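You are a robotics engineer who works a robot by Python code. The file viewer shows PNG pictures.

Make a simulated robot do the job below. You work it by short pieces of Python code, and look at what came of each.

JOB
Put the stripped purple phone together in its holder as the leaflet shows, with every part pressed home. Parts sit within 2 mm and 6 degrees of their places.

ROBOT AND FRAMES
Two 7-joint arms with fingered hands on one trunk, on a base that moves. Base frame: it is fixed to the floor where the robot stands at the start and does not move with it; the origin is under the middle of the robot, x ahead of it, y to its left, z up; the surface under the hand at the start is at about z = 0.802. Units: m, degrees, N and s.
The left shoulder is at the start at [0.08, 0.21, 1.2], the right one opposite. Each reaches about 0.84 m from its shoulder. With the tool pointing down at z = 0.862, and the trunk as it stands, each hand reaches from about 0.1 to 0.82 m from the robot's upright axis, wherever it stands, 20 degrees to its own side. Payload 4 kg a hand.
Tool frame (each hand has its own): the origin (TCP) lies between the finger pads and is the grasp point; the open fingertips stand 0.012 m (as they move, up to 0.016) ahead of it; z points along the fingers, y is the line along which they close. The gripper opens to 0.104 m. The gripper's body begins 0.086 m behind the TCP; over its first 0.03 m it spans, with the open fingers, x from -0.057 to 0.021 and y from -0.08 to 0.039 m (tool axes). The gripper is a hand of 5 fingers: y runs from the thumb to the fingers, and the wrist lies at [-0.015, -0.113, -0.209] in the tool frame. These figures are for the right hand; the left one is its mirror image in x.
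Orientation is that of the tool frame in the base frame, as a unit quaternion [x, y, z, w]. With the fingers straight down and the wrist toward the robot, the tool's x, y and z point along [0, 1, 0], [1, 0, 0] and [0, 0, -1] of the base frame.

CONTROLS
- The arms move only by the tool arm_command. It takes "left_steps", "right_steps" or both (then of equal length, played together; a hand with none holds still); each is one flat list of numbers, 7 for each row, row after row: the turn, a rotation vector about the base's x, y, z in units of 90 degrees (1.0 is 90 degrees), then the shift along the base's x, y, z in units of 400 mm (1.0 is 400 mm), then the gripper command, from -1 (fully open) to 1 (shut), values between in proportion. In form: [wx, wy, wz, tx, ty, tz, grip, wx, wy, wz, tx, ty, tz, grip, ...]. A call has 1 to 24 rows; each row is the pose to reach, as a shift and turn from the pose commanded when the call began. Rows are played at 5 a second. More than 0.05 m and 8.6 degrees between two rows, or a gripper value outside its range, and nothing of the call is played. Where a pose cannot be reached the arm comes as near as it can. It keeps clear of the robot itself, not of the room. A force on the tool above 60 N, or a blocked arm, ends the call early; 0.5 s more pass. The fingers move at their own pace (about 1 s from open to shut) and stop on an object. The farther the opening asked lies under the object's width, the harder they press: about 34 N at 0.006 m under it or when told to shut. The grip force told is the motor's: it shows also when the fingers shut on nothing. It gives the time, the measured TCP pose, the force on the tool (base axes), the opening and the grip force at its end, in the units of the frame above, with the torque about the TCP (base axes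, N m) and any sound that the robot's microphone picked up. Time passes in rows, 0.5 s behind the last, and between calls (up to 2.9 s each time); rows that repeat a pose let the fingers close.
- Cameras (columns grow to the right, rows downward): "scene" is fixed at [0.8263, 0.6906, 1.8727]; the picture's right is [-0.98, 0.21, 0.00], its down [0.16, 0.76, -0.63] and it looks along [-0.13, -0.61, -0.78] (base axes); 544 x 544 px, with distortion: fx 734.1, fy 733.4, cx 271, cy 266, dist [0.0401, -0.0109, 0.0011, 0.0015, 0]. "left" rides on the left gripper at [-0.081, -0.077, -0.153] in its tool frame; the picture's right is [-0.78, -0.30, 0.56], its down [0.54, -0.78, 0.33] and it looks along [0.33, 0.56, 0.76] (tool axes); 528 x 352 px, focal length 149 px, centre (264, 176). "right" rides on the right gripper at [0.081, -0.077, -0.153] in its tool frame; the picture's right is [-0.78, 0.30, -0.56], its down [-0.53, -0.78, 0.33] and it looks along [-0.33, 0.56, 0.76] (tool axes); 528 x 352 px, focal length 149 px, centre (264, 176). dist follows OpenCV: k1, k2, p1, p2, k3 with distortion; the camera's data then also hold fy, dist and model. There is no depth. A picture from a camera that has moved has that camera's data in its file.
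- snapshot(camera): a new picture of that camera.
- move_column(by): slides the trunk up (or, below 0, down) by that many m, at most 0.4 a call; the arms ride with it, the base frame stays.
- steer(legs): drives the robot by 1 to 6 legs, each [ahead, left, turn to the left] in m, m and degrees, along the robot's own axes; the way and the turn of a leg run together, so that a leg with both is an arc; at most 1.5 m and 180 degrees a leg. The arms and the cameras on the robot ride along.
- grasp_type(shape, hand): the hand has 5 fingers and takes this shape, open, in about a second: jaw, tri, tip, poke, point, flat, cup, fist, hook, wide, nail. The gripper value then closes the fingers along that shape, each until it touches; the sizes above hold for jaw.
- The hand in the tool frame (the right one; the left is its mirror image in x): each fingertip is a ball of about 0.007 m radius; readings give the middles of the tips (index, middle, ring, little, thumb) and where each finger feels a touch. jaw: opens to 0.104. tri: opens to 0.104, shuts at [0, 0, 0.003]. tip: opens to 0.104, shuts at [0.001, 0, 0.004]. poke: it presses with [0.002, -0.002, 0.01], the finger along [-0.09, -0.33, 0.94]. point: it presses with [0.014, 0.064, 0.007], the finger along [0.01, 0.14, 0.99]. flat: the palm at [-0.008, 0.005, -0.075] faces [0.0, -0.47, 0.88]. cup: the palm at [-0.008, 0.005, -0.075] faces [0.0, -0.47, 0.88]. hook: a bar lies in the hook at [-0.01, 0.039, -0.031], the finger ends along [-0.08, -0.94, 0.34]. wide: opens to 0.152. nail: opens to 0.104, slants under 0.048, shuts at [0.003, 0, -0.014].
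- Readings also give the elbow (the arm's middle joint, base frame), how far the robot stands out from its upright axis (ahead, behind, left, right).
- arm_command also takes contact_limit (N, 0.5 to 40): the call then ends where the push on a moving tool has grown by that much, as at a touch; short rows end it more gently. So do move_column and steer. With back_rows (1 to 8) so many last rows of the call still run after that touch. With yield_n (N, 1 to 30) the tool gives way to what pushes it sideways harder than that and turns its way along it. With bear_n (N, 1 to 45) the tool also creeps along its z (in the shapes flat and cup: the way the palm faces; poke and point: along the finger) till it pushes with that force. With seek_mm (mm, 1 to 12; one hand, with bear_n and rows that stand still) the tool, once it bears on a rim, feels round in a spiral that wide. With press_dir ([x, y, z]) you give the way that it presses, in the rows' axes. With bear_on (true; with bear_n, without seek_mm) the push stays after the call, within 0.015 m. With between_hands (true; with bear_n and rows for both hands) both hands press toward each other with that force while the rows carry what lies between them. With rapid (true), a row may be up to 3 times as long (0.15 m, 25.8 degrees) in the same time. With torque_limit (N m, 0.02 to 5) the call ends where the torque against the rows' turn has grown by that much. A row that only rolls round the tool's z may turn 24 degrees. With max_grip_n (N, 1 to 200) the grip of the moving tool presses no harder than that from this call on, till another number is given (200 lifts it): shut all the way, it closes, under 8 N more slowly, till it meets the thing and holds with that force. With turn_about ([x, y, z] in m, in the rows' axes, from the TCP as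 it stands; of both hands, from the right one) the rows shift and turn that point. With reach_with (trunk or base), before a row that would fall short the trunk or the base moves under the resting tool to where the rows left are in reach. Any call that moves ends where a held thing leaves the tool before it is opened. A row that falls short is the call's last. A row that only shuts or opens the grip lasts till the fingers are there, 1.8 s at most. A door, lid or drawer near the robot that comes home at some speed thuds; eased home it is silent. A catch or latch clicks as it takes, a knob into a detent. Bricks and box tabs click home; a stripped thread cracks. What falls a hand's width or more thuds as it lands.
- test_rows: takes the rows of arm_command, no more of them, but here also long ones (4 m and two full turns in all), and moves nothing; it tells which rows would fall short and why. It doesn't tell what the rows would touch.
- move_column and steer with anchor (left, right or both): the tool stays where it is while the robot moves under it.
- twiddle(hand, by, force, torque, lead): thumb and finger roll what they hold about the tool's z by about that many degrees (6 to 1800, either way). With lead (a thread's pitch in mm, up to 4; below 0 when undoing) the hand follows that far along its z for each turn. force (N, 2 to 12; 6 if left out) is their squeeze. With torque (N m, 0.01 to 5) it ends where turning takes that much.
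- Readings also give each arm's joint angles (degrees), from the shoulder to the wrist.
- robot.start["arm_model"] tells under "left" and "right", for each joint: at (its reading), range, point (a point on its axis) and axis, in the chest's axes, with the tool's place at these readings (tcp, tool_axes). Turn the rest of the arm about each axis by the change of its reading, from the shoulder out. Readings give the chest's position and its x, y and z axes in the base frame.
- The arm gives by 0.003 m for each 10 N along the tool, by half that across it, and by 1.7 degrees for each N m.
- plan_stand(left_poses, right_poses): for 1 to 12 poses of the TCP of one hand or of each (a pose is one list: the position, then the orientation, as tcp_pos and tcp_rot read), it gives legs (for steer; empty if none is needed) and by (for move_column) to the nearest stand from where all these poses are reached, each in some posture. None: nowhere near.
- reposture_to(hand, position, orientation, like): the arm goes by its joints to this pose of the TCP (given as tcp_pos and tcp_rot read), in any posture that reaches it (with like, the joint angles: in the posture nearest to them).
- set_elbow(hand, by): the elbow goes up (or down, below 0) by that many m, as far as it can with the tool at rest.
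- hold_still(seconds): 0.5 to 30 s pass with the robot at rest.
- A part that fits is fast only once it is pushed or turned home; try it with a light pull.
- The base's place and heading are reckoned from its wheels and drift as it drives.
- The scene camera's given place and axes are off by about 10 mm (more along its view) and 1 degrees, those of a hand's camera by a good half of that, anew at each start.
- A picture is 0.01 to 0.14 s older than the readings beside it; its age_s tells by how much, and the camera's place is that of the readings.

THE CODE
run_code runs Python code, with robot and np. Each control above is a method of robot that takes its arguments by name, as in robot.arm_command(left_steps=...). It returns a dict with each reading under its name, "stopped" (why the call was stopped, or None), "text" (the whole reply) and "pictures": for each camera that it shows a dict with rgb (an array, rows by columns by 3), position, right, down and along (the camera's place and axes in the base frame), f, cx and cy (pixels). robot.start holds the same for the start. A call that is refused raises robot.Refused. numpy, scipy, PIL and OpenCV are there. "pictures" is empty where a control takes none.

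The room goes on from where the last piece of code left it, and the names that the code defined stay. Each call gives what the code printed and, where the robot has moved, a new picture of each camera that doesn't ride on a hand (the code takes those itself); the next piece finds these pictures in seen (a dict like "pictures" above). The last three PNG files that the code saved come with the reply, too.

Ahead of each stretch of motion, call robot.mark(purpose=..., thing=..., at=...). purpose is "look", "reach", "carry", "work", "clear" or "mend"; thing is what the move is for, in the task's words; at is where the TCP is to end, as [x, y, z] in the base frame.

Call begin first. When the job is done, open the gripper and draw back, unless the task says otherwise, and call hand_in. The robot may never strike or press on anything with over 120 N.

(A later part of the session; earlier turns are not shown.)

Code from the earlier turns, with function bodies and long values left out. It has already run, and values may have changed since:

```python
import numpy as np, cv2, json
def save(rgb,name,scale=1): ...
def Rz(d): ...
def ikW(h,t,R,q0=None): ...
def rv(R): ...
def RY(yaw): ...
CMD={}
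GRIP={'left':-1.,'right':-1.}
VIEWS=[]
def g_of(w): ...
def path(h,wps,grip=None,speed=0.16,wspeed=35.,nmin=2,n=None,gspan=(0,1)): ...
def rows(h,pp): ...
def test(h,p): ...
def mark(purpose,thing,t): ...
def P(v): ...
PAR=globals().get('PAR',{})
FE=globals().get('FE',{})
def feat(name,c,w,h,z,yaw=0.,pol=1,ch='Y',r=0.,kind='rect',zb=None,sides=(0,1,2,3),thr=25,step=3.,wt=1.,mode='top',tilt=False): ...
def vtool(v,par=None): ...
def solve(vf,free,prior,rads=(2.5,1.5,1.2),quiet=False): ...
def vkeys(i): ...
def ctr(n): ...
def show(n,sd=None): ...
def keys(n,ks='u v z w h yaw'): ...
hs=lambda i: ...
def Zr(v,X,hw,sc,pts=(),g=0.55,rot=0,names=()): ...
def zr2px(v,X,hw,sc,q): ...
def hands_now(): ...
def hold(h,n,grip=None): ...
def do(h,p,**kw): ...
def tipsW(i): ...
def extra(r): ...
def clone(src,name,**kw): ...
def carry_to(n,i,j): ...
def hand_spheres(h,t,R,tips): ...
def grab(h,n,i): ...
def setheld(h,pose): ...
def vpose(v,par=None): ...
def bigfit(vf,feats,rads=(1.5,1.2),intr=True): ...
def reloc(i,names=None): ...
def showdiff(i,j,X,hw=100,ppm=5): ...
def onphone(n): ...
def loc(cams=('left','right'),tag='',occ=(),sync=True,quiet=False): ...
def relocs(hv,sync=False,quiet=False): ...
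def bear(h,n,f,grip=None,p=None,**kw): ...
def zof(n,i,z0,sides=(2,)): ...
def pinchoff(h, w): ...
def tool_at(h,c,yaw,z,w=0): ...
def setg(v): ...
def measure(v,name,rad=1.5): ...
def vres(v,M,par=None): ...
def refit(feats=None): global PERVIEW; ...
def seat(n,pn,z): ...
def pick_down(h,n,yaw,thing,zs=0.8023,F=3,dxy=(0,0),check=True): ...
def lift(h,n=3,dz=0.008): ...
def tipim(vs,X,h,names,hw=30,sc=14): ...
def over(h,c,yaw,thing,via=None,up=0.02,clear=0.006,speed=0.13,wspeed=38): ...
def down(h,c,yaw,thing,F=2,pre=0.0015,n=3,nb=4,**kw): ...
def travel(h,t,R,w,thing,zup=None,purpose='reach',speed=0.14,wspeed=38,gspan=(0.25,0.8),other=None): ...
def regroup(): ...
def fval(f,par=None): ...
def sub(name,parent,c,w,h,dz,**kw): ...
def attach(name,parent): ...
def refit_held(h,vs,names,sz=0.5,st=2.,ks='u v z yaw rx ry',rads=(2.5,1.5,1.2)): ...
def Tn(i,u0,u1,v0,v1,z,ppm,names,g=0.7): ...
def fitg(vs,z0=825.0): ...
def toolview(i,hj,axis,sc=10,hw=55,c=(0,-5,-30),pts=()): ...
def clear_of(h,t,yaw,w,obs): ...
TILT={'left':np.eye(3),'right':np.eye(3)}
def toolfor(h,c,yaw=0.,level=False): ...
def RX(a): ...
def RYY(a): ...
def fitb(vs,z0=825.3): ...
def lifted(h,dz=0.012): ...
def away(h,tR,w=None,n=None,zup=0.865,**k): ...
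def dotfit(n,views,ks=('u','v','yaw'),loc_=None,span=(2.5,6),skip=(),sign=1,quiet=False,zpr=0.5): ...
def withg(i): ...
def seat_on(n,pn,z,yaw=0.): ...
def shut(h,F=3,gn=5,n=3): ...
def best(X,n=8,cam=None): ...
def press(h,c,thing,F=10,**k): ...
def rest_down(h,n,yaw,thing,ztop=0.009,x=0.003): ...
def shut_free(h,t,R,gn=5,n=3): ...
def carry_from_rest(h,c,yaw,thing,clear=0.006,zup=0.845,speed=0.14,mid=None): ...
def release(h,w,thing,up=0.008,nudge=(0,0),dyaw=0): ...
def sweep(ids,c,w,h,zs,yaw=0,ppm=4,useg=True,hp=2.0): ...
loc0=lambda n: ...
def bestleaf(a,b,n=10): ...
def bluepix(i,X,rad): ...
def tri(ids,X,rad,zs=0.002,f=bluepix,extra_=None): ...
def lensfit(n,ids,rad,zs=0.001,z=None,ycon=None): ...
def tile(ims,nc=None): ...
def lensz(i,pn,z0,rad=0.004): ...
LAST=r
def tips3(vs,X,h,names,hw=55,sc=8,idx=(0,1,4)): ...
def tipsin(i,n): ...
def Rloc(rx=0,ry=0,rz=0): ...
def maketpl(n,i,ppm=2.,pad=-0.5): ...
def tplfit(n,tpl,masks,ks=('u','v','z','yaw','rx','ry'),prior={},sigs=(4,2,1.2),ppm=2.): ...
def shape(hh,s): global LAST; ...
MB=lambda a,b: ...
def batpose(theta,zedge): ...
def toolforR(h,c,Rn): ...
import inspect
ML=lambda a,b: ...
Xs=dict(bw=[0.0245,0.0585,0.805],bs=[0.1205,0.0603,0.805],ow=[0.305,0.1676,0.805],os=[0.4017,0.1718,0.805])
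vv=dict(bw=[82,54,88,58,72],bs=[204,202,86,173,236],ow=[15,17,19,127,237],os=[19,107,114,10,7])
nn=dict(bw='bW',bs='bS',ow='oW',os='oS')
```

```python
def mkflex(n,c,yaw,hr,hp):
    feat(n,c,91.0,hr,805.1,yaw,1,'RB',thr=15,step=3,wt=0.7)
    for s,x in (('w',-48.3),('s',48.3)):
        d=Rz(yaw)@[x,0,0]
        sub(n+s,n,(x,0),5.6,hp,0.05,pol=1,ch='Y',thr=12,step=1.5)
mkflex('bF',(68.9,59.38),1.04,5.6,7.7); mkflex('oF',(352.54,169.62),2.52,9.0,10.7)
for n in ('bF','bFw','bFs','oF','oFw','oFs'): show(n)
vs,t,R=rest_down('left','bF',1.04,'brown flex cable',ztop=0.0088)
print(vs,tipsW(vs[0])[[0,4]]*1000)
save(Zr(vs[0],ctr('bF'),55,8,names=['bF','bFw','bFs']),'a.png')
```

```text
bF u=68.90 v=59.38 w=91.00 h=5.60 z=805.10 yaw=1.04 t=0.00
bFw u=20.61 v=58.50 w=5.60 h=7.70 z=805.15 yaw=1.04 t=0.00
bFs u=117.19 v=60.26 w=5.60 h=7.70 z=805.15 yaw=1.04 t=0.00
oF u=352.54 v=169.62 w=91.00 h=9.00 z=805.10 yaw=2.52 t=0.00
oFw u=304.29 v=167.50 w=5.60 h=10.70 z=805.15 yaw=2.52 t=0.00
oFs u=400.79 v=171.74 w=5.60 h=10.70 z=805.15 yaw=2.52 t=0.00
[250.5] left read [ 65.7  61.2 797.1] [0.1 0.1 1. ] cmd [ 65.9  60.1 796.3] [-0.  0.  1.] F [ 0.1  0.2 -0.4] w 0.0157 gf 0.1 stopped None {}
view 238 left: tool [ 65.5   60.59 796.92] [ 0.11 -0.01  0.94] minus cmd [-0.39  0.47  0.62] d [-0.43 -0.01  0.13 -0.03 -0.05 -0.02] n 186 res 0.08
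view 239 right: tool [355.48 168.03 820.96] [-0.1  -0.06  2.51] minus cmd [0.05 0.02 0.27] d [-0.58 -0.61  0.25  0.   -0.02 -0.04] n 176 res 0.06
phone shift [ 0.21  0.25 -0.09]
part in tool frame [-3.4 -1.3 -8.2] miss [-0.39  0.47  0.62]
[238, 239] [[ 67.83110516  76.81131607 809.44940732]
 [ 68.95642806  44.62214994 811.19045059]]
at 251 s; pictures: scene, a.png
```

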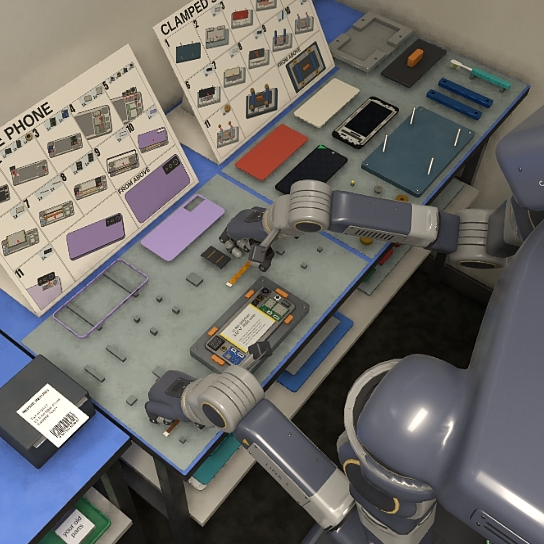

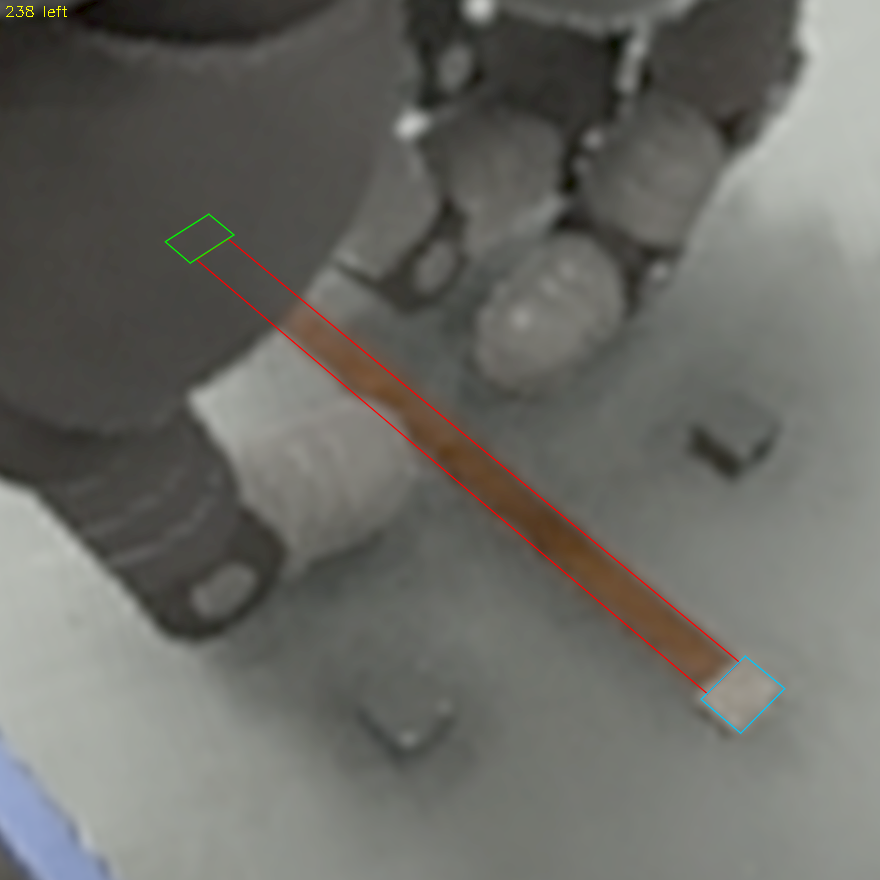

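```python
r=shut_free('left',t,R)
vs=loc(tag='bF_shut',occ=['bF'],sync=False); i=vs[0]; print(vs, r.get('left_touch'))
clone('bF','bH'); 
for s in 'ws':
    clone('bF'+s,'bH'+s)
    for k,v in FE['bF'+s]['k'].items():
        if not k.startswith('p_'): PAR['bH'+s+'.'+k]=PAR[v]
    attach('bH'+s,'bH')
for n in ('bH','bHw','bHs'): show(n)
save(Zr(i,ctr('bH'),55,8,names=['bH','bHw','bHs']),'a.png')
```

```text
[251.6] left read [ 66.8  59.5 797. ] [-0.3 -0.1  1.4] cmd [ 65.9  60.1 796.3] [0. 0. 1.] F [ 0.8 -0.4  1.2] w 0.0 gf 5.4 stopped None {'left_mean force': [0.23, -0.02, 0.44], 'left_touch': [[-0.0031, 0.0009, -0.0091], None, None, None, [-0.0024, -0.005, -0.0081]], 'right_mean force': [0.11, -0.08, 0.1]}
[-0.0044, 0.0046, -0.0131] [-0.0025, -0.0093, -0.0145]
view 240 left: tool [ 66.18  59.81 796.51] [-0.26 -0.19  1.26] minus cmd [ 0.29 -0.32  0.21] d [-0.6   0.24  0.02  0.01 -0.05 -0.  ] n 190 res 0.09
view 241 right: tool [355.52 167.88 821.  ] [-0.1  -0.05  2.5 ] minus cmd [ 0.04 -0.14  0.04] d [-0.58 -0.66  0.24 -0.   -0.02 -0.05] n 169 res 0.06
phone shift [ 0.22  0.24 -0.11]
[240, 241] [[-0.0031, 0.0009, -0.0091], None, None, None, [-0.0024, -0.005, -0.0081]]
bH u=68.90 v=59.38 w=91.00 h=5.60 z=805.10 yaw=1.04 t=0.00
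bHw u=20.61 v=58.50 w=5.60 h=7.70 z=805.15 yaw=1.04 t=0.00
bHs u=117.19 v=60.26 w=5.60 h=7.70 z=805.15 yaw=1.04 t=0.00
at 252 s; pictures: scene, a.png
```

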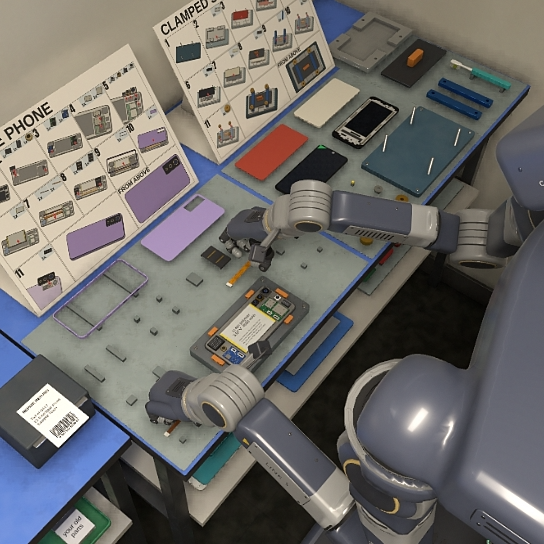

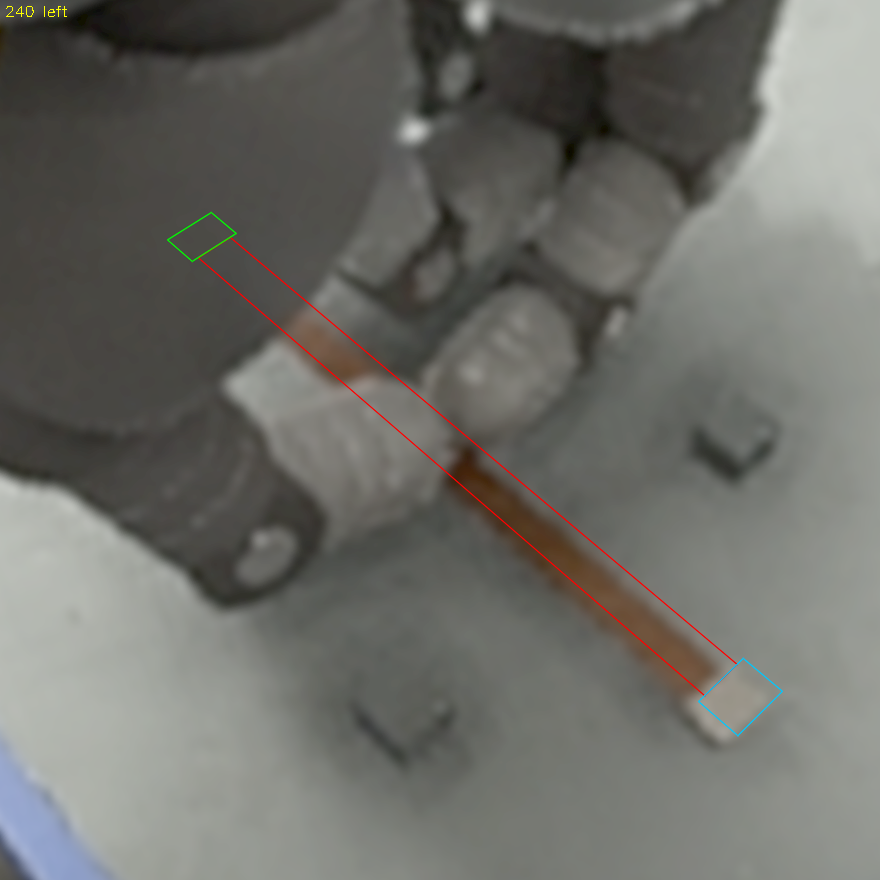

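```python
PAR['bH.v']=57.6
sd=solve({240:['bH','bHs']},keys('bH','u v yaw'),{},(2.5,1.5,1.2)); show('bH',sd); grab('left','bH',240)
save(Zr(240,ctr('bH'),55,8,names=['bH','bHw','bHs']),'a.png')
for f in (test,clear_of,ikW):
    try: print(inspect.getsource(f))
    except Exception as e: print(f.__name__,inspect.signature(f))
def sockmid(a,b):
    A,B=ctr(a),ctr(b); d=B-A; return (A+B)/2,np.degrees(np.arctan2(d[1],d[0]))
c,yw=sockmid('bS1','gS1'); c[2]=0.8289; print(c,yw)
t,R=toolfor('left',c,yw); print(t,rv(R),TILT)
```

```text
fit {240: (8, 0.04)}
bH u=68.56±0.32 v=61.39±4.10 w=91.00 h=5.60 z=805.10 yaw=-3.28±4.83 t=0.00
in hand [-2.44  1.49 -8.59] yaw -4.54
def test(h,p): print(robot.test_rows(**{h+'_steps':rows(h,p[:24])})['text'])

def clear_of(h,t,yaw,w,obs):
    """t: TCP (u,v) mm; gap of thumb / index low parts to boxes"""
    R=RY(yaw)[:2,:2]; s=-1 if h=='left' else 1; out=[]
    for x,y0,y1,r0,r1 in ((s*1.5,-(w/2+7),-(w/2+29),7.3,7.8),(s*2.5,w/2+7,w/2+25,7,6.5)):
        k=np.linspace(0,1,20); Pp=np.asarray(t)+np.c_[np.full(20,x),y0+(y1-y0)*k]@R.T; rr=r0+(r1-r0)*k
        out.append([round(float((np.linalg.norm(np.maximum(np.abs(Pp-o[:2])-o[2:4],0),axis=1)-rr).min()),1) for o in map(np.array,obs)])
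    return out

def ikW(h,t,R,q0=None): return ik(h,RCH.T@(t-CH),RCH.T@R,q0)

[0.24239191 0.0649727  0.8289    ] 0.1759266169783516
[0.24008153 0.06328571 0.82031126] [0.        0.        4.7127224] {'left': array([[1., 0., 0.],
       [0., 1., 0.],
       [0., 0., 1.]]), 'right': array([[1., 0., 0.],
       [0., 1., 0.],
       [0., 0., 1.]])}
at 252 s; pictures: a.png
```

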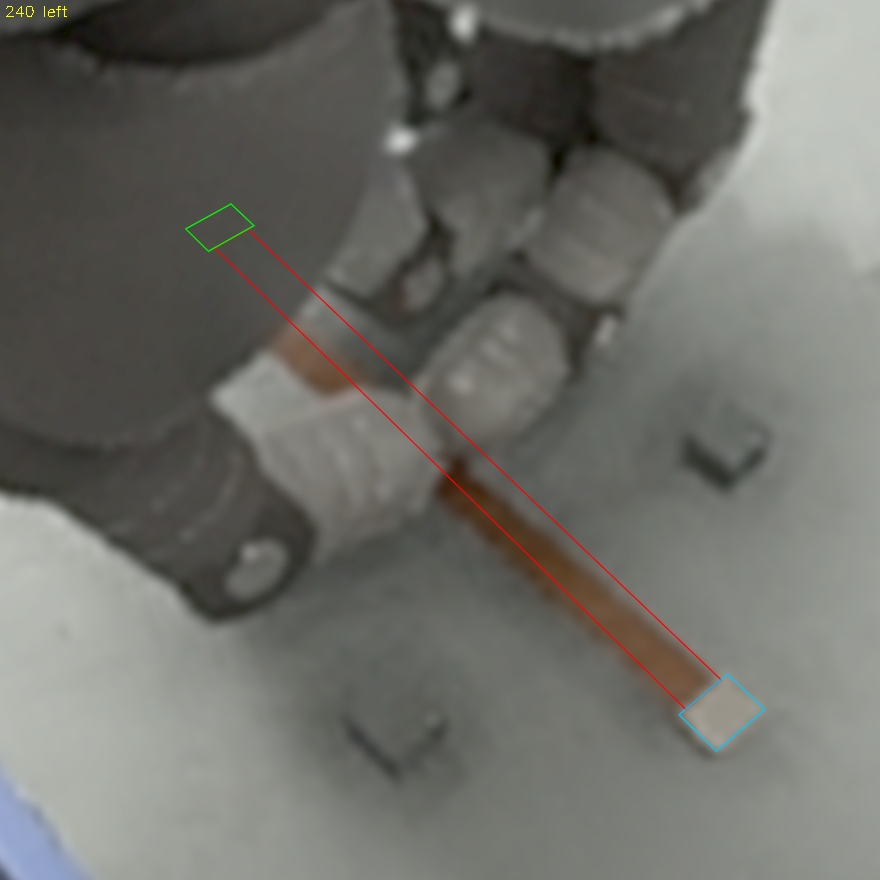

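```python
for i in (240,241): VIEWS[i]['occ']=[o for o in VIEWS[i]['occ'] if o!='bF']
PAR['bH.u']=68.9;PAR['bH.v']=57.6;PAR['bH.yaw']=1.0
FE['bH']['thr']=8
sd=solve({240:['bH','bHs']},keys('bH','u v yaw'),{},(2.5,1.5,1.2)); show('bH',sd); grab('left','bH',240)
save(Zr(240,ctr('bH'),55,8,names=['bH','bHw','bHs']),'a.png')
t,R=toolfor('left',c,yw); print(t,rv(R))
t0,R0=CMD['left']
p=path('left',[(t0+[0,0,0.02],R0),(np.r_[t0[:2]*.8+t[:2]*.2,0.838],R0),(np.r_[t0[:2]*.15+t[:2]*.85,0.836],R),(t+[0,0,.006],R),(t,R)]); test('left',p)
```

```text
fit {240: (40, 0.09)}
bH u=68.46±0.14 v=57.99±0.23 w=91.00 h=5.60 z=805.10 yaw=0.55±0.39 t=0.00
in hand [-2.28 -1.91 -8.57] yaw -0.71
[0.24008748 0.06684267 0.82032648] [0.         0.         0.88217737]
every row is in reach
left fingertips at the last pose, as now bent (base frame): [[0.702, 0.03, 0.833], [0.706, 0.045, 0.867], [0.716, 0.058, 0.875], [0.723, 0.066, 0.882], [0.693, 0.042, 0.835]]
at 252 s; pictures: scene, a.png
```

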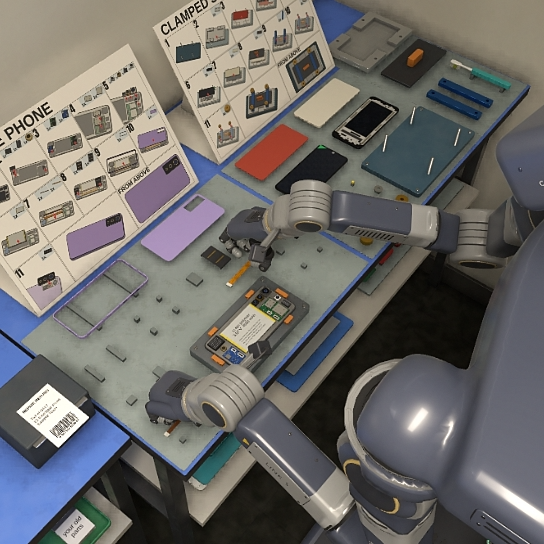

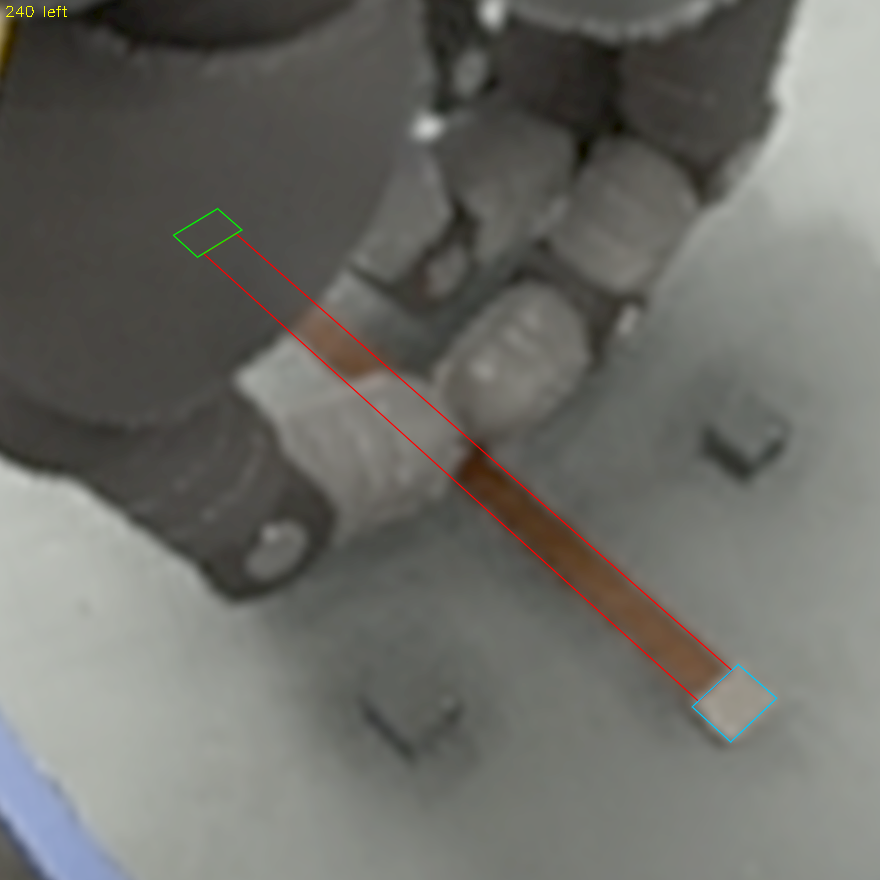

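```python
for du,dv,dz in ((0,0,0.02),(0.01,0.01,0.0),(0.02,0.02,0.0),(0.03,0.03,0),(0.02,0.0,0.02),(0.04,0,0.0)):
    p=path('left',[(t0+[0,0,0.03],R0),(t+[du,dv,dz],R)]); print(du,dv,dz,robot.test_rows(left_steps=rows('left',p))['text'][:260].replace('\n',' | '))
```

```text
0 0 0.02 every row is in reach | left fingertips at the last pose, as now bent (base frame): [[0.702, 0.03, 0.853], [0.706, 0.045, 0.887], [0.716, 0.058, 0.895], [0.723, 0.066, 0.902], [0.693, 0.042, 0.855]]
0.01 0.01 0.0 every row is in reach | left fingertips at the last pose, as now bent (base frame): [[0.701, 0.016, 0.833], [0.705, 0.031, 0.867], [0.715, 0.044, 0.875], [0.722, 0.052, 0.882], [0.692, 0.028, 0.835]]
0.02 0.02 0.0 every row is in reach | left fingertips at the last pose, as now bent (base frame): [[0.7, 0.002, 0.833], [0.704, 0.017, 0.867], [0.714, 0.03, 0.875], [0.721, 0.038, 0.882], [0.691, 0.014, 0.835]]
0.03 0.03 0 every row is in reach | left fingertips at the last pose, as now bent (base frame): [[0.699, -0.012, 0.833], [0.703, 0.003, 0.867], [0.713, 0.016, 0.875], [0.72, 0.024, 0.882], [0.69, 0.0, 0.835]]
0.02 0.0 0.02 every row is in reach | left fingertips at the last pose, as now bent (base frame): [[0.687, 0.017, 0.853], [0.691, 0.032, 0.887], [0.701, 0.045, 0.895], [0.708, 0.053, 0.902], [0.678, 0.029, 0.855]]
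0.04 0 0.0 every row is in reach | left fingertips at the last pose, as now bent (base frame): [[0.672, 0.004, 0.833], [0.676, 0.019, 0.867], [0.686, 0.032, 0.875], [0.693, 0.04, 0.882], [0.663, 0.016, 0.835]]
at 252 s; pictures: scene
```

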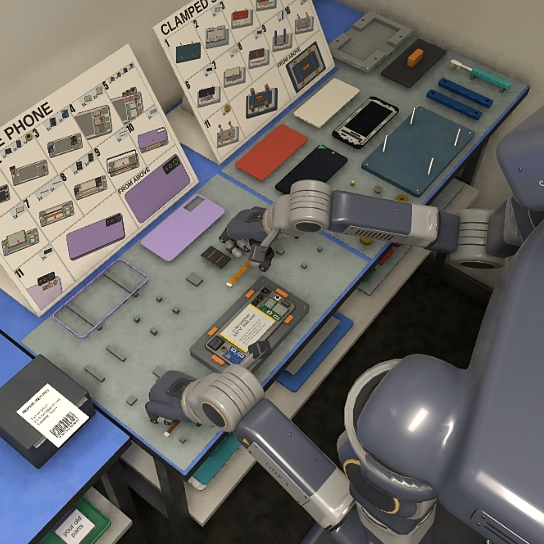

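```python
for du,dv,dz in ((0.06,0.03,0.0),(0.08,0.05,0.0),(0.11,0.09,0.0)):
    p=path('left',[(t0+[0,0,0.03],R0),(t+[du,dv,dz],R)]); print(du,dv,dz,robot.test_rows(left_steps=rows('left',p))['text'][:460].replace('\n',' | '))
print(LAST['left_elbow'],LAST['right_elbow'])
im=P(VIEWS[233])['rgb']; save(cv2.resize(np.vstack([P(VIEWS[232])['rgb'],P(VIEWS[241])['rgb']]),None,fx=1.5,fy=1.5),'a.png')
sc=seen['scene']['rgb']; save(cv2.resize(sc[170:460,120:410],None,fx=3.3,fy=3.3,interpolation=cv2.INTER_CUBIC),'b.png')
```

```text
0.06 0.03 0.0 every row is in reach | left fingertips at the last pose, as now bent (base frame): [[0.677, -0.032, 0.833], [0.68, -0.017, 0.867], [0.69, -0.004, 0.875], [0.698, 0.004, 0.882], [0.667, -0.02, 0.835]]
0.08 0.05 0.0 every row is in reach | left fingertips at the last pose, as now bent (base frame): [[0.675, -0.06, 0.833], [0.678, -0.045, 0.867], [0.688, -0.032, 0.875], [0.696, -0.024, 0.882], [0.665, -0.048, 0.835]]
0.11 0.09 0.0 left hand would fall short: row 11 (row 11: the arm would meet the other arm; short by 0.038 m and 0.0 degrees; the last pose is in reach with the trunk moved by 0.1 m; with reach_with the robot looks for a place from which the rows are in reach) | left fingertips at the last pose, as now bent (base frame): [[0.678, -0.11, 0.833], [0.682, -0.095, 0.867], [0.692, -0.082, 0.875], [0.699, -0.074, 0.882], [0.669, -0.098, 0.835]]
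[0.5912, 0.4744, 0.9027] [0.3079, 0.0041, 0.9496]
at 252 s; pictures: scene, a.png, b.png
```

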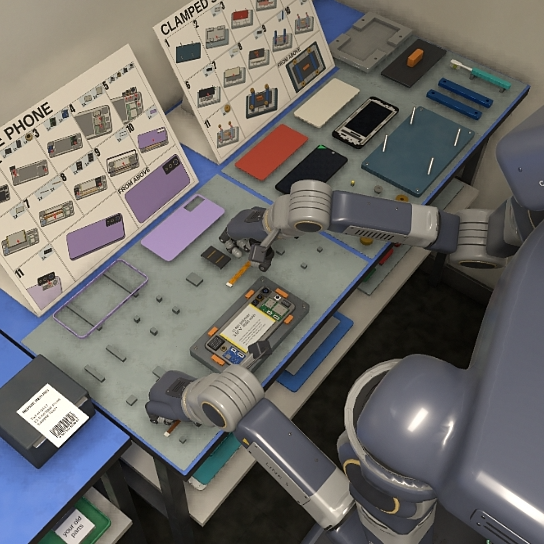

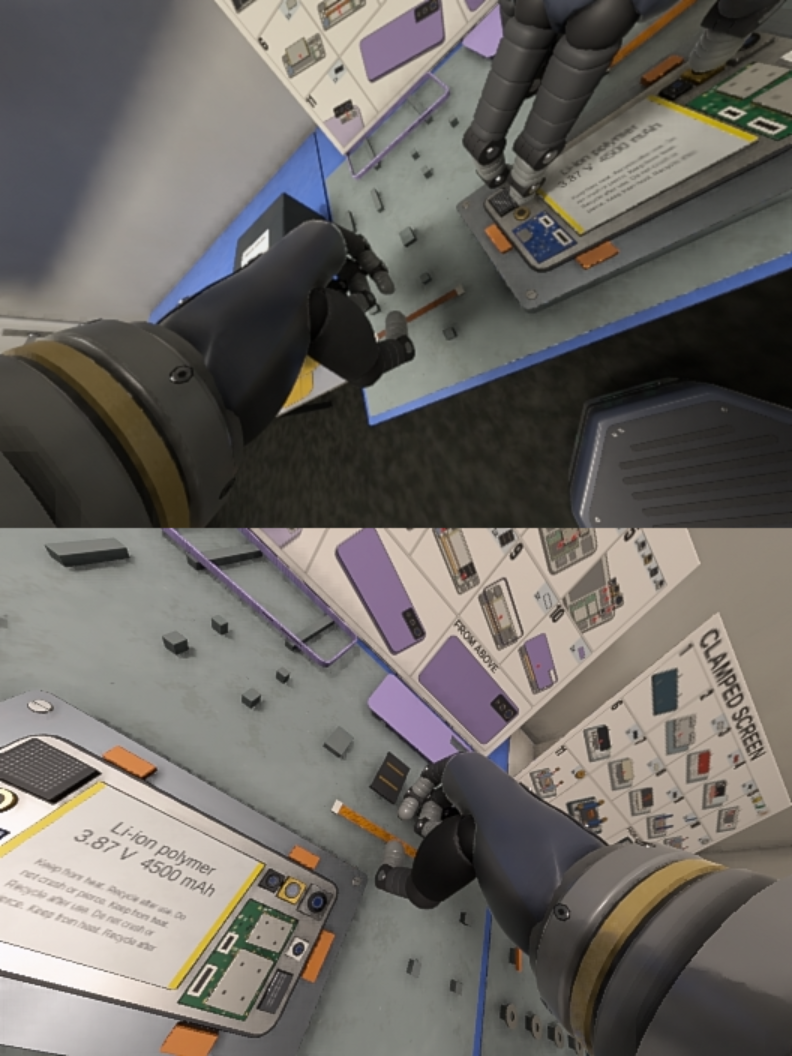

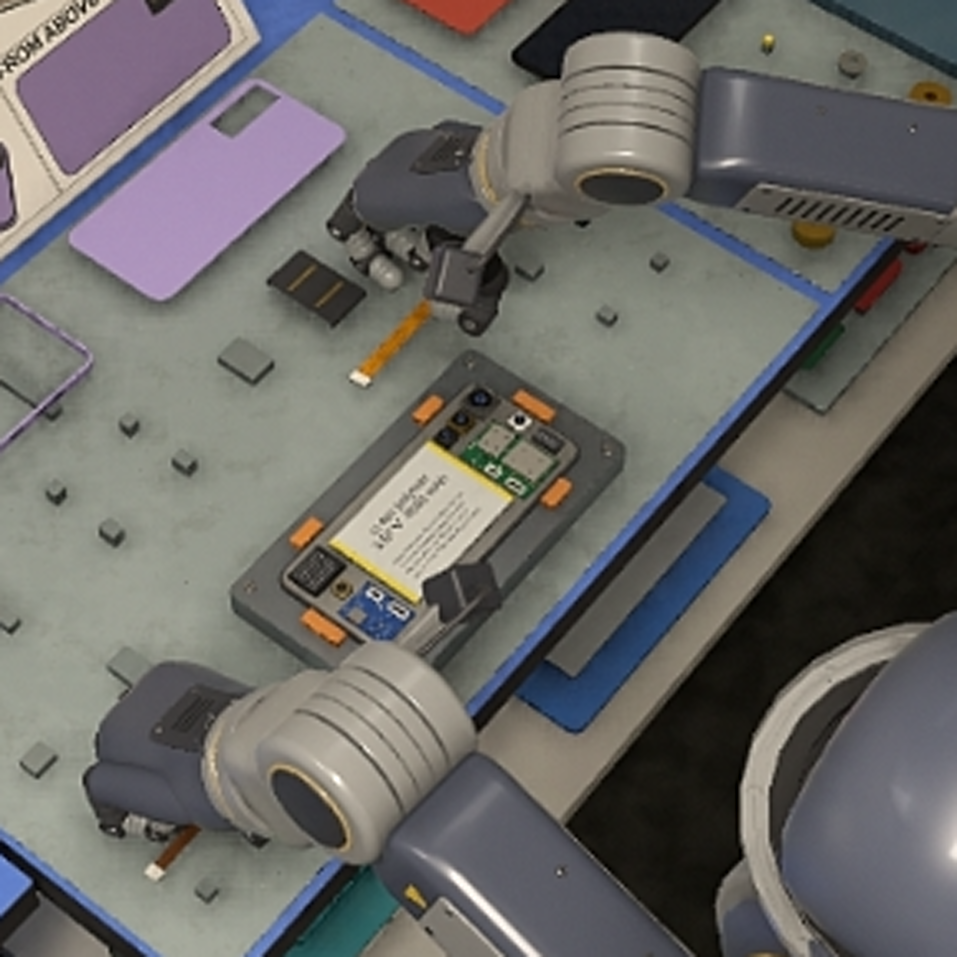

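```python
c=ctr('oF'); R=RY(2.52); t=c-R@np.array([0.012,-0.0012,0]); t[2]=c[2]-0.0088
print(t*1000, clear_of('right',t[:2]*1000,2.52,15,[(251,73.5,100,53.5),(333.6,223.9,15,24.5),(388.6,224,12,17.5)]))
mark('reach','orange flex cable',t)
p=path('right',[(t+[0,0,0.012],R),(t+[0,0,0.0005],R)],g_of(0.015),n=5,gspan=(0,0.6)); r=do('right',p+[p[-1]])
vs=loc(tag='oF_down',occ=['oF']); i=vs[1]; t1,R1=vtool(VIEWS[i]); print('part in tool frame',((ctr('oF')-t1)@R1*1000).round(1),'miss',((t1-t)*1000).round(2),r.get('right_touch'))
print(vs,tipsW(i)[[0,4]]*1000)
save(Zr(i,ctr('oF'),55,8,names=['oF','oFw','oFs']),'a.png')
```

```text
[364.47563347 171.34645694 796.3       ] [[7.9, 37.9, 44.1], [52.6, 5.4, 9.8]]
[253.0] right read [364.9 172.6 795.4] [-0.1 -0.1  2.5] cmd [364.5 171.3 796.8] [-0.   0.   2.5] F [-0.5  0.5  0.2] w 0.0152 gf 0.0 stopped None {'left_touch': [[-0.0037, -0.0012, -0.0093], None, None, None, [-0.0047, -0.005, -0.0098]]}
view 242 left: tool [ 65.98  59.87 796.25] [-0.27 -0.18  1.27] minus cmd [ 0.09 -0.26 -0.05] d [-0.58  0.23  0.06  0.01 -0.05  0.  ] n 186 res 0.08
view 243 right: tool [365.9  173.06 796.16] [-0.04 -0.08  2.52] minus cmd [ 1.43  1.71 -0.64] d [ 0.83  0.38  0.23  0.11  0.02 -0.04] n 152 res 0.08
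phone shift [ 0.22  0.23 -0.11]
part in tool frame [13.5 -2.9 -9. ] miss [ 1.43  1.71 -0.14] None
[242, 243] [[362.03415444 187.81327114 810.14700366]
 [363.72217438 158.46015644 811.57011504]]
at 253 s; pictures: scene, a.png
```

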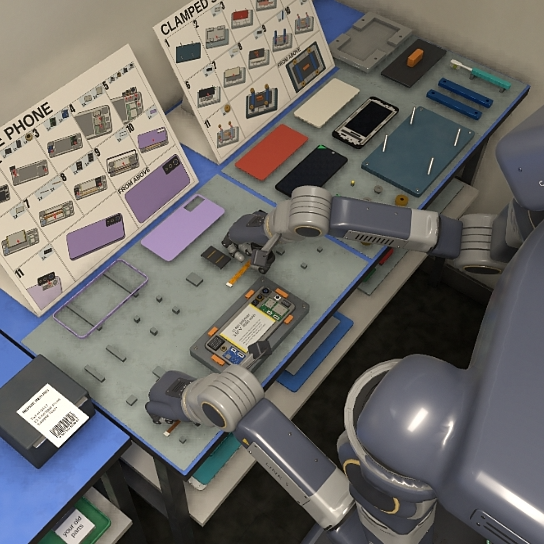

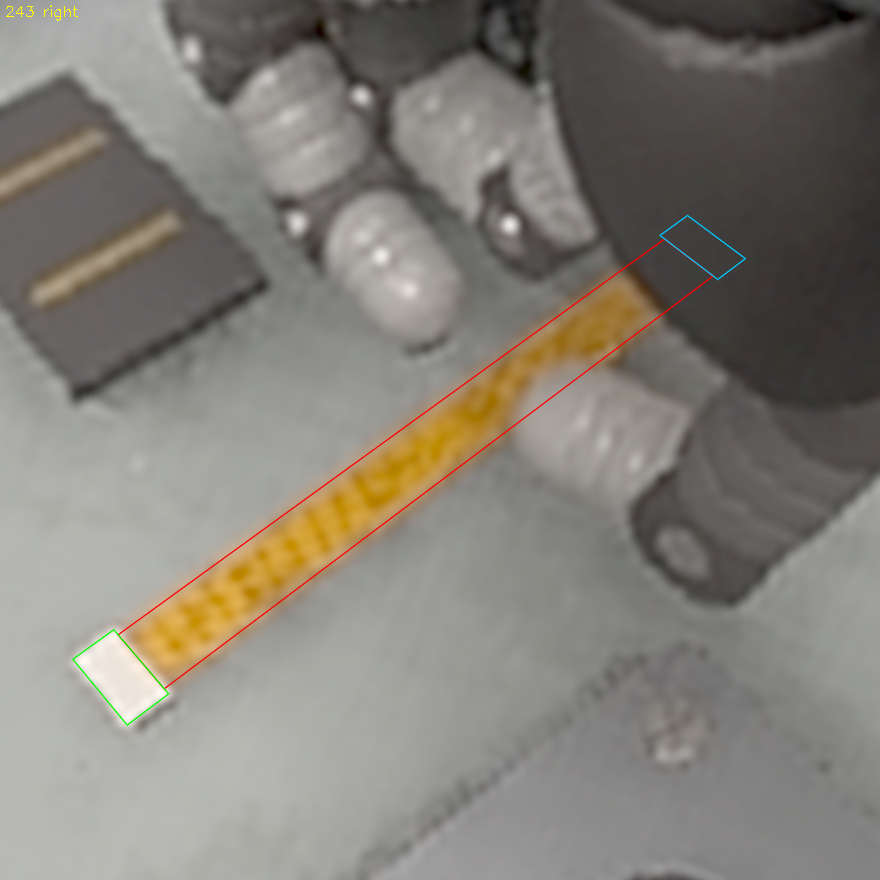

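```python
r=shut_free('right',t+[0.001,0.0003,0],R)
print(r.get('right_touch'))
def cloneflex(a,b):
    clone(a,b)
    for s in 'ws':
        clone(a+s,b+s)
        for k,v in FE[a+s]['k'].items():
            if not k.startswith('p_'): PAR[b+s+'.'+k]=PAR[v]
        attach(b+s,b)
cloneflex('oF','oH')
vs=loc(tag='oF_shut',sync=False); i=vs[1]; print(vs)
sd=solve({i:['oH','oHw']},keys('oH','u v yaw'),{},(2.5,1.5,1.2)); show('oH',sd); grab('right','oH',i)
save(Zr(i,ctr('oH'),55,8,names=['oH','oHw','oHs']),'a.png')
```

```text
[254.1] right read [365.2 172.4 797.1] [-0.1 -0.1  2.5] cmd [365.5 171.6 796.3] [0.  0.  2.5] F [-0.5  0.8  0.2] w 0.0037 gf 5.3 stopped None {'left_mean force': [0.26, -0.06, 0.73], 'left_touch': [[-0.0034, -0.0002, -0.0091], None, None, None, [-0.0054, -0.0054, -0.0099]], 'right_mean force': [0.26, 0.06, 0.52], 'right_touch': [[0.0023, 0.0014, -0.0088], None, None, None, [0.0049, -0.0068, -0.0092]]}
[0.0043, 0.0065, -0.0134] [0.0018, -0.0115, -0.016]
[[0.0023, 0.0014, -0.0088], None, None, None, [0.0049, -0.0068, -0.0092]]
view 244 left: tool [ 66.15  59.87 796.32] [-0.28 -0.19  1.27] minus cmd [ 0.17 -0.    0.06] d [-0.52  0.25  0.08 -0.   -0.06  0.  ] n 188 res 0.08
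view 245 right: tool [365.69 172.08 797.39] [-0.04 -0.06  2.53] minus cmd [0.22 0.43 1.09] d [ 0.73 -0.27  0.55  0.13 -0.01 -0.1 ] n 151 res 0.1
phone shift [ 0.25  0.25 -0.1 ]
[244, 245]
fit {245: (57, 0.07)}
oH u=352.85±0.12 v=168.76±0.13 w=91.00 h=9.00 z=805.10 yaw=2.71±0.25 t=0.00
in hand [12.97 -2.76 -7.73] yaw 0.17
at 254 s; pictures: scene, a.png
```

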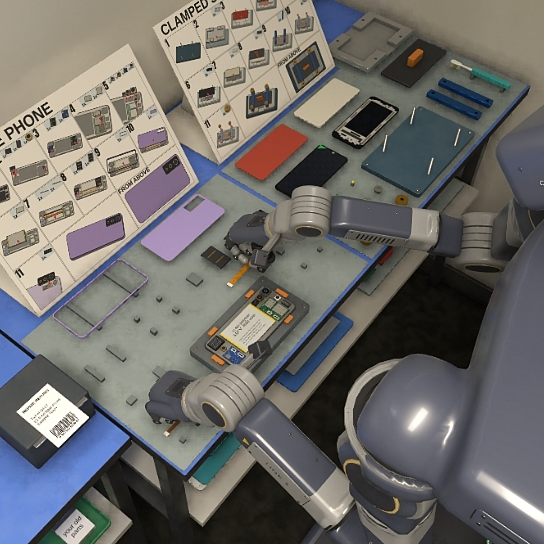

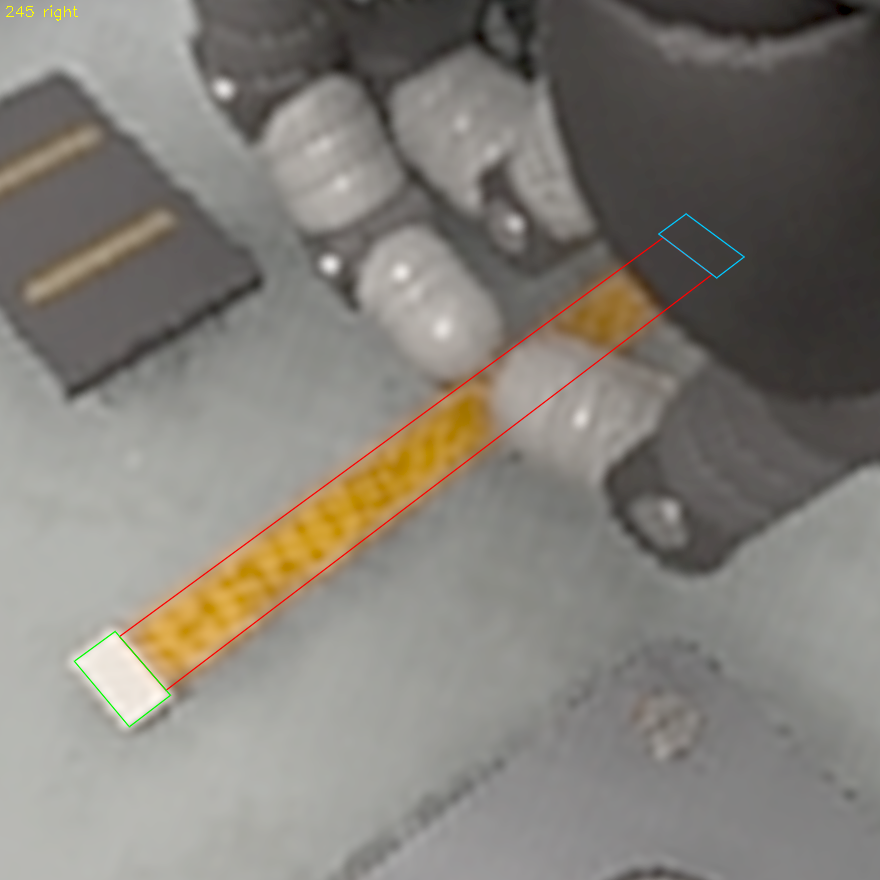

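```python
t0,R0=CMD['right']; tt=np.r_[t0[:2],0.858]
mark('carry','orange flex cable',tt)
r=do('right',[(np.r_[t0[:2],z],R0,GRIP['right']) for z in (0.8015,0.809,0.819,0.833,0.846,0.855,0.858)])
print(r.get('right_touch'))
vs=loc(tag='oF_up'); i=vs[1]; print(vs); setheld('right',vtool(VIEWS[i]))
save(Zr(i,ctr('oH'),55,8,names=['oH','oHw','oHs']),'a.png')
save(np.vstack([P(VIEWS[vs[0]])['rgb'],P(VIEWS[vs[1]])['rgb']]),'c.png')
```

```text
[255.8] right read [365.1 170.6 858.3] [0.  0.  2.5] cmd [365.5 171.6 858. ] [0.  0.  2.5] F [ 0.3  0.2 -0.1] w 0.0002 gf 5.1 stopped None {'left_touch': [[-0.0031, 0.0, -0.0101], None, None, None, [-0.0053, -0.0047, -0.01]]}
None
view 246 left: tool [ 66.21  59.83 796.31] [-0.28 -0.18  1.28] minus cmd [ 0.23 -0.04  0.05] d [-0.53  0.23  0.02  0.   -0.05  0.01] n 184 res 0.09
view 247 right: tool [365.31 171.27 859.15] [-0.09 -0.1   2.52] minus cmd [-0.16 -0.38  1.15] d [ 0.4  -0.1   0.57 -0.06 -0.09 -0.07] n 180 res 0.07
phone shift [ 0.23  0.23 -0.11]
[246, 247]
at 256 s; pictures: scene, a.png, c.png
```

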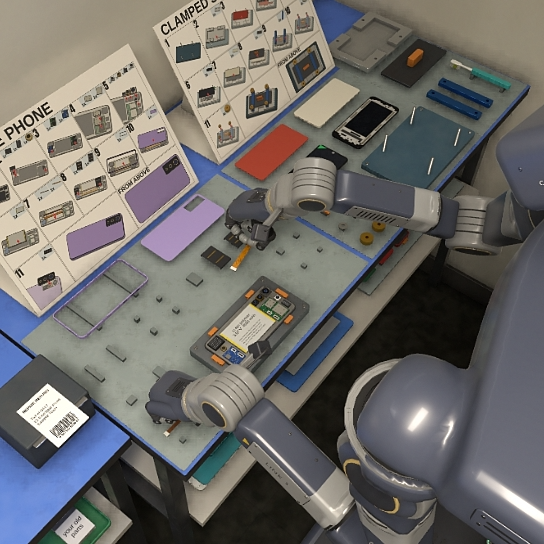

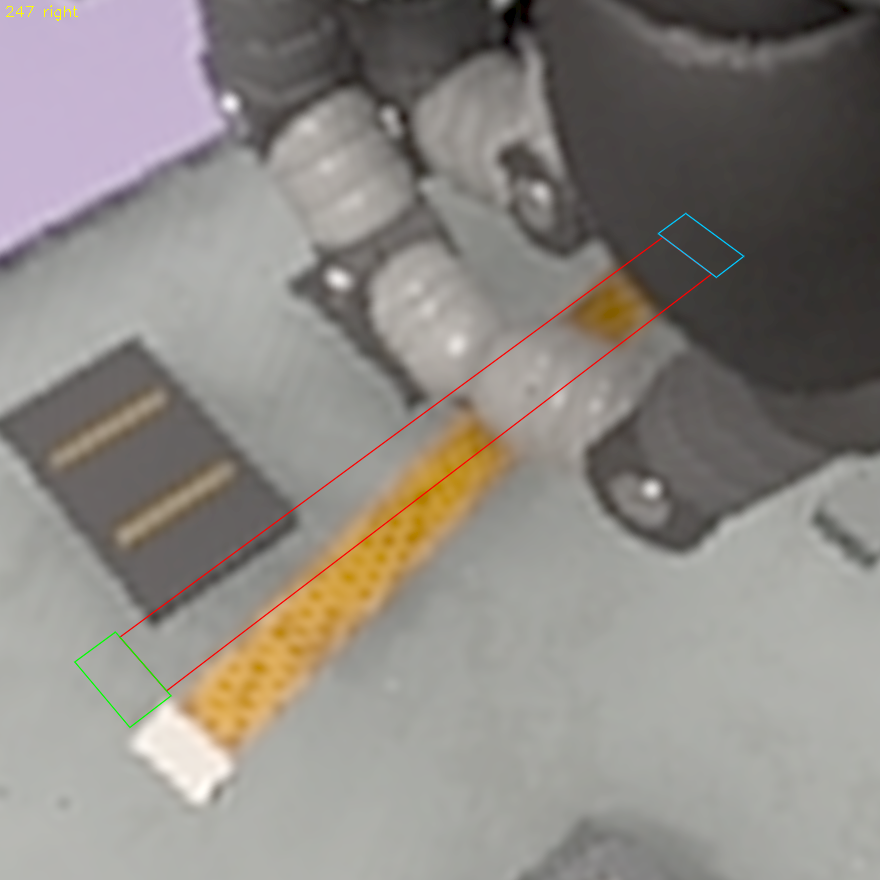

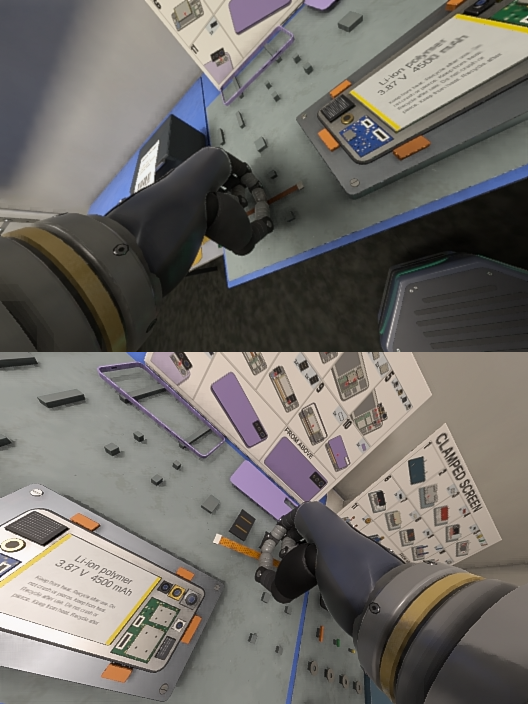

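```python
print(LAST['right_fingertips'],LAST['right_gripper_width'])
vs=loc(cams=('scene','right'),tag='oF_up2',sync=False); print(vs)
X=ctr('oH')
save(np.hstack([Zr(vs[0],X,70,5,names=['oH','oHw','oHs']),Zr(vs[1],X,70,5,names=['oH','oHw','oHs'])]),'a.png')
save(Zr(vs[1],X+[0.01,0,0],25,18),'b.png')
r=robot.hold_still(seconds=0.5) if False else None
print({k:v for k,v in P(VIEWS[vs[1]]).items() if k!='rgb'})
```

```text
[[0.0041, 0.0044, -0.0145], [-0.0083, -0.0024, -0.057], [-0.0253, -0.0048, -0.0644], [-0.0364, -0.0059, -0.0689], [0.0024, -0.0085, -0.0157]] 0.0002
view 249 right: tool [365.35 171.3  859.14] [-0.1  -0.1   2.51] minus cmd [ 0.03  0.03 -0.  ] d [ 0.44 -0.07  0.57 -0.07 -0.09 -0.07] n 180 res 0.06
phone shift [ 0.32  0.28 -0.14]
[248, 249]
{'position': array([0.2869154 , 0.08852214, 1.01827853]), 'right': array([0.75864836, 0.33419275, 0.55925653]), 'down': array([ 0.57470239, -0.7476138 , -0.33285247]), 'along': array([ 0.30687101,  0.57392405, -0.75923736]), 'f': 148.8, 'cx': 263.5, 'cy': 175.5}
at 256 s; pictures: a.png, b.png
```

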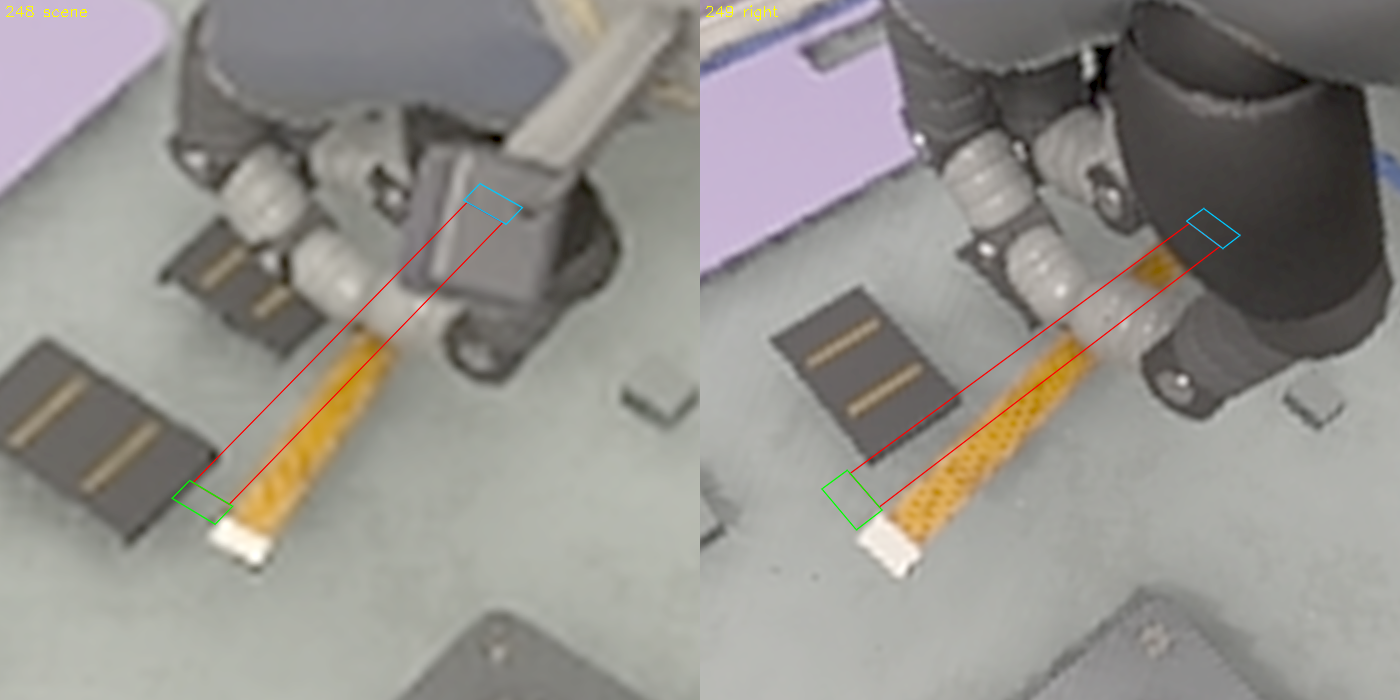

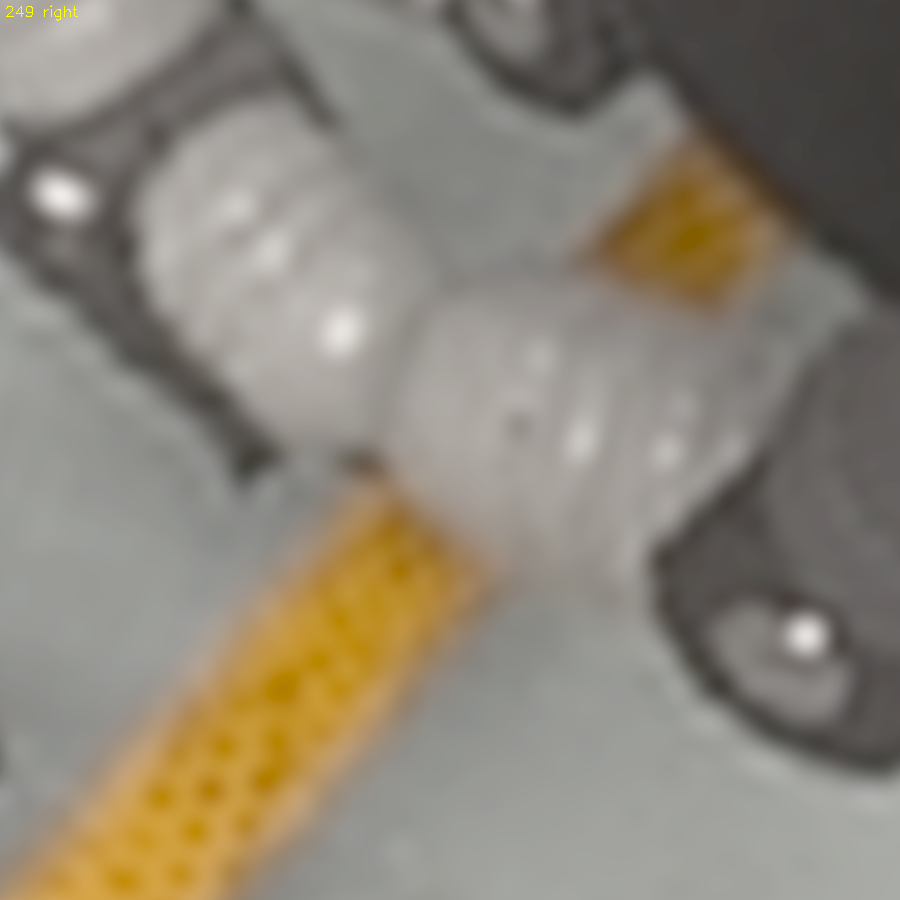

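```python
def unZ(i,X,hw,sc,px):
    p=VIEWS[i]['pose']; d=X-p['position']; d/=np.linalg.norm(d); ex=np.cross(d,[0,0,1.]); ex/=np.linalg.norm(ex); ey=np.cross(d,ex)
    Q=X-ex*hw/1000-ey*hw/1000+ex*px[0]/sc/1000+ey*px[1]/sc/1000; r=Q-p['position']; return p['position'],r/np.linalg.norm(r)
def meet(rays):
    A=sum(np.eye(3)-np.outer(d,d) for o,d in rays); b=sum((np.eye(3)-np.outer(d,d))@o for o,d in rays); x=np.linalg.solve(A,b)
    return x,[round(float(np.linalg.norm(np.cross(x-o,d))*1000),2) for o,d in rays]
x,e=meet([unZ(248,X,70,5,(240,541)),unZ(249,X,70,5,(189,546))]); print(x*1000,e, ctr('oHw')*1000)
x,e=meet([unZ(248,X,70,5,(128,543)),unZ(249,X,70,5,(170,463))]); print('covA corner',x*1000,e)
print([ (unZ(i,X,70,5,(350,350))[1]).round(2) for i in (248,249)])
```

```text
[305.14564757 156.67619054 860.74318101] [0.1, 0.1] [304.22105345 165.68823068 866.87620622]
covA corner [319.86653841 200.43536234 809.39793134] [0.0, 0.0]
[array([ 0.49,  0.41, -0.77]), array([ 0.36,  0.43, -0.83])]
at 256 s; pictures: none, as the robot has not moved
```

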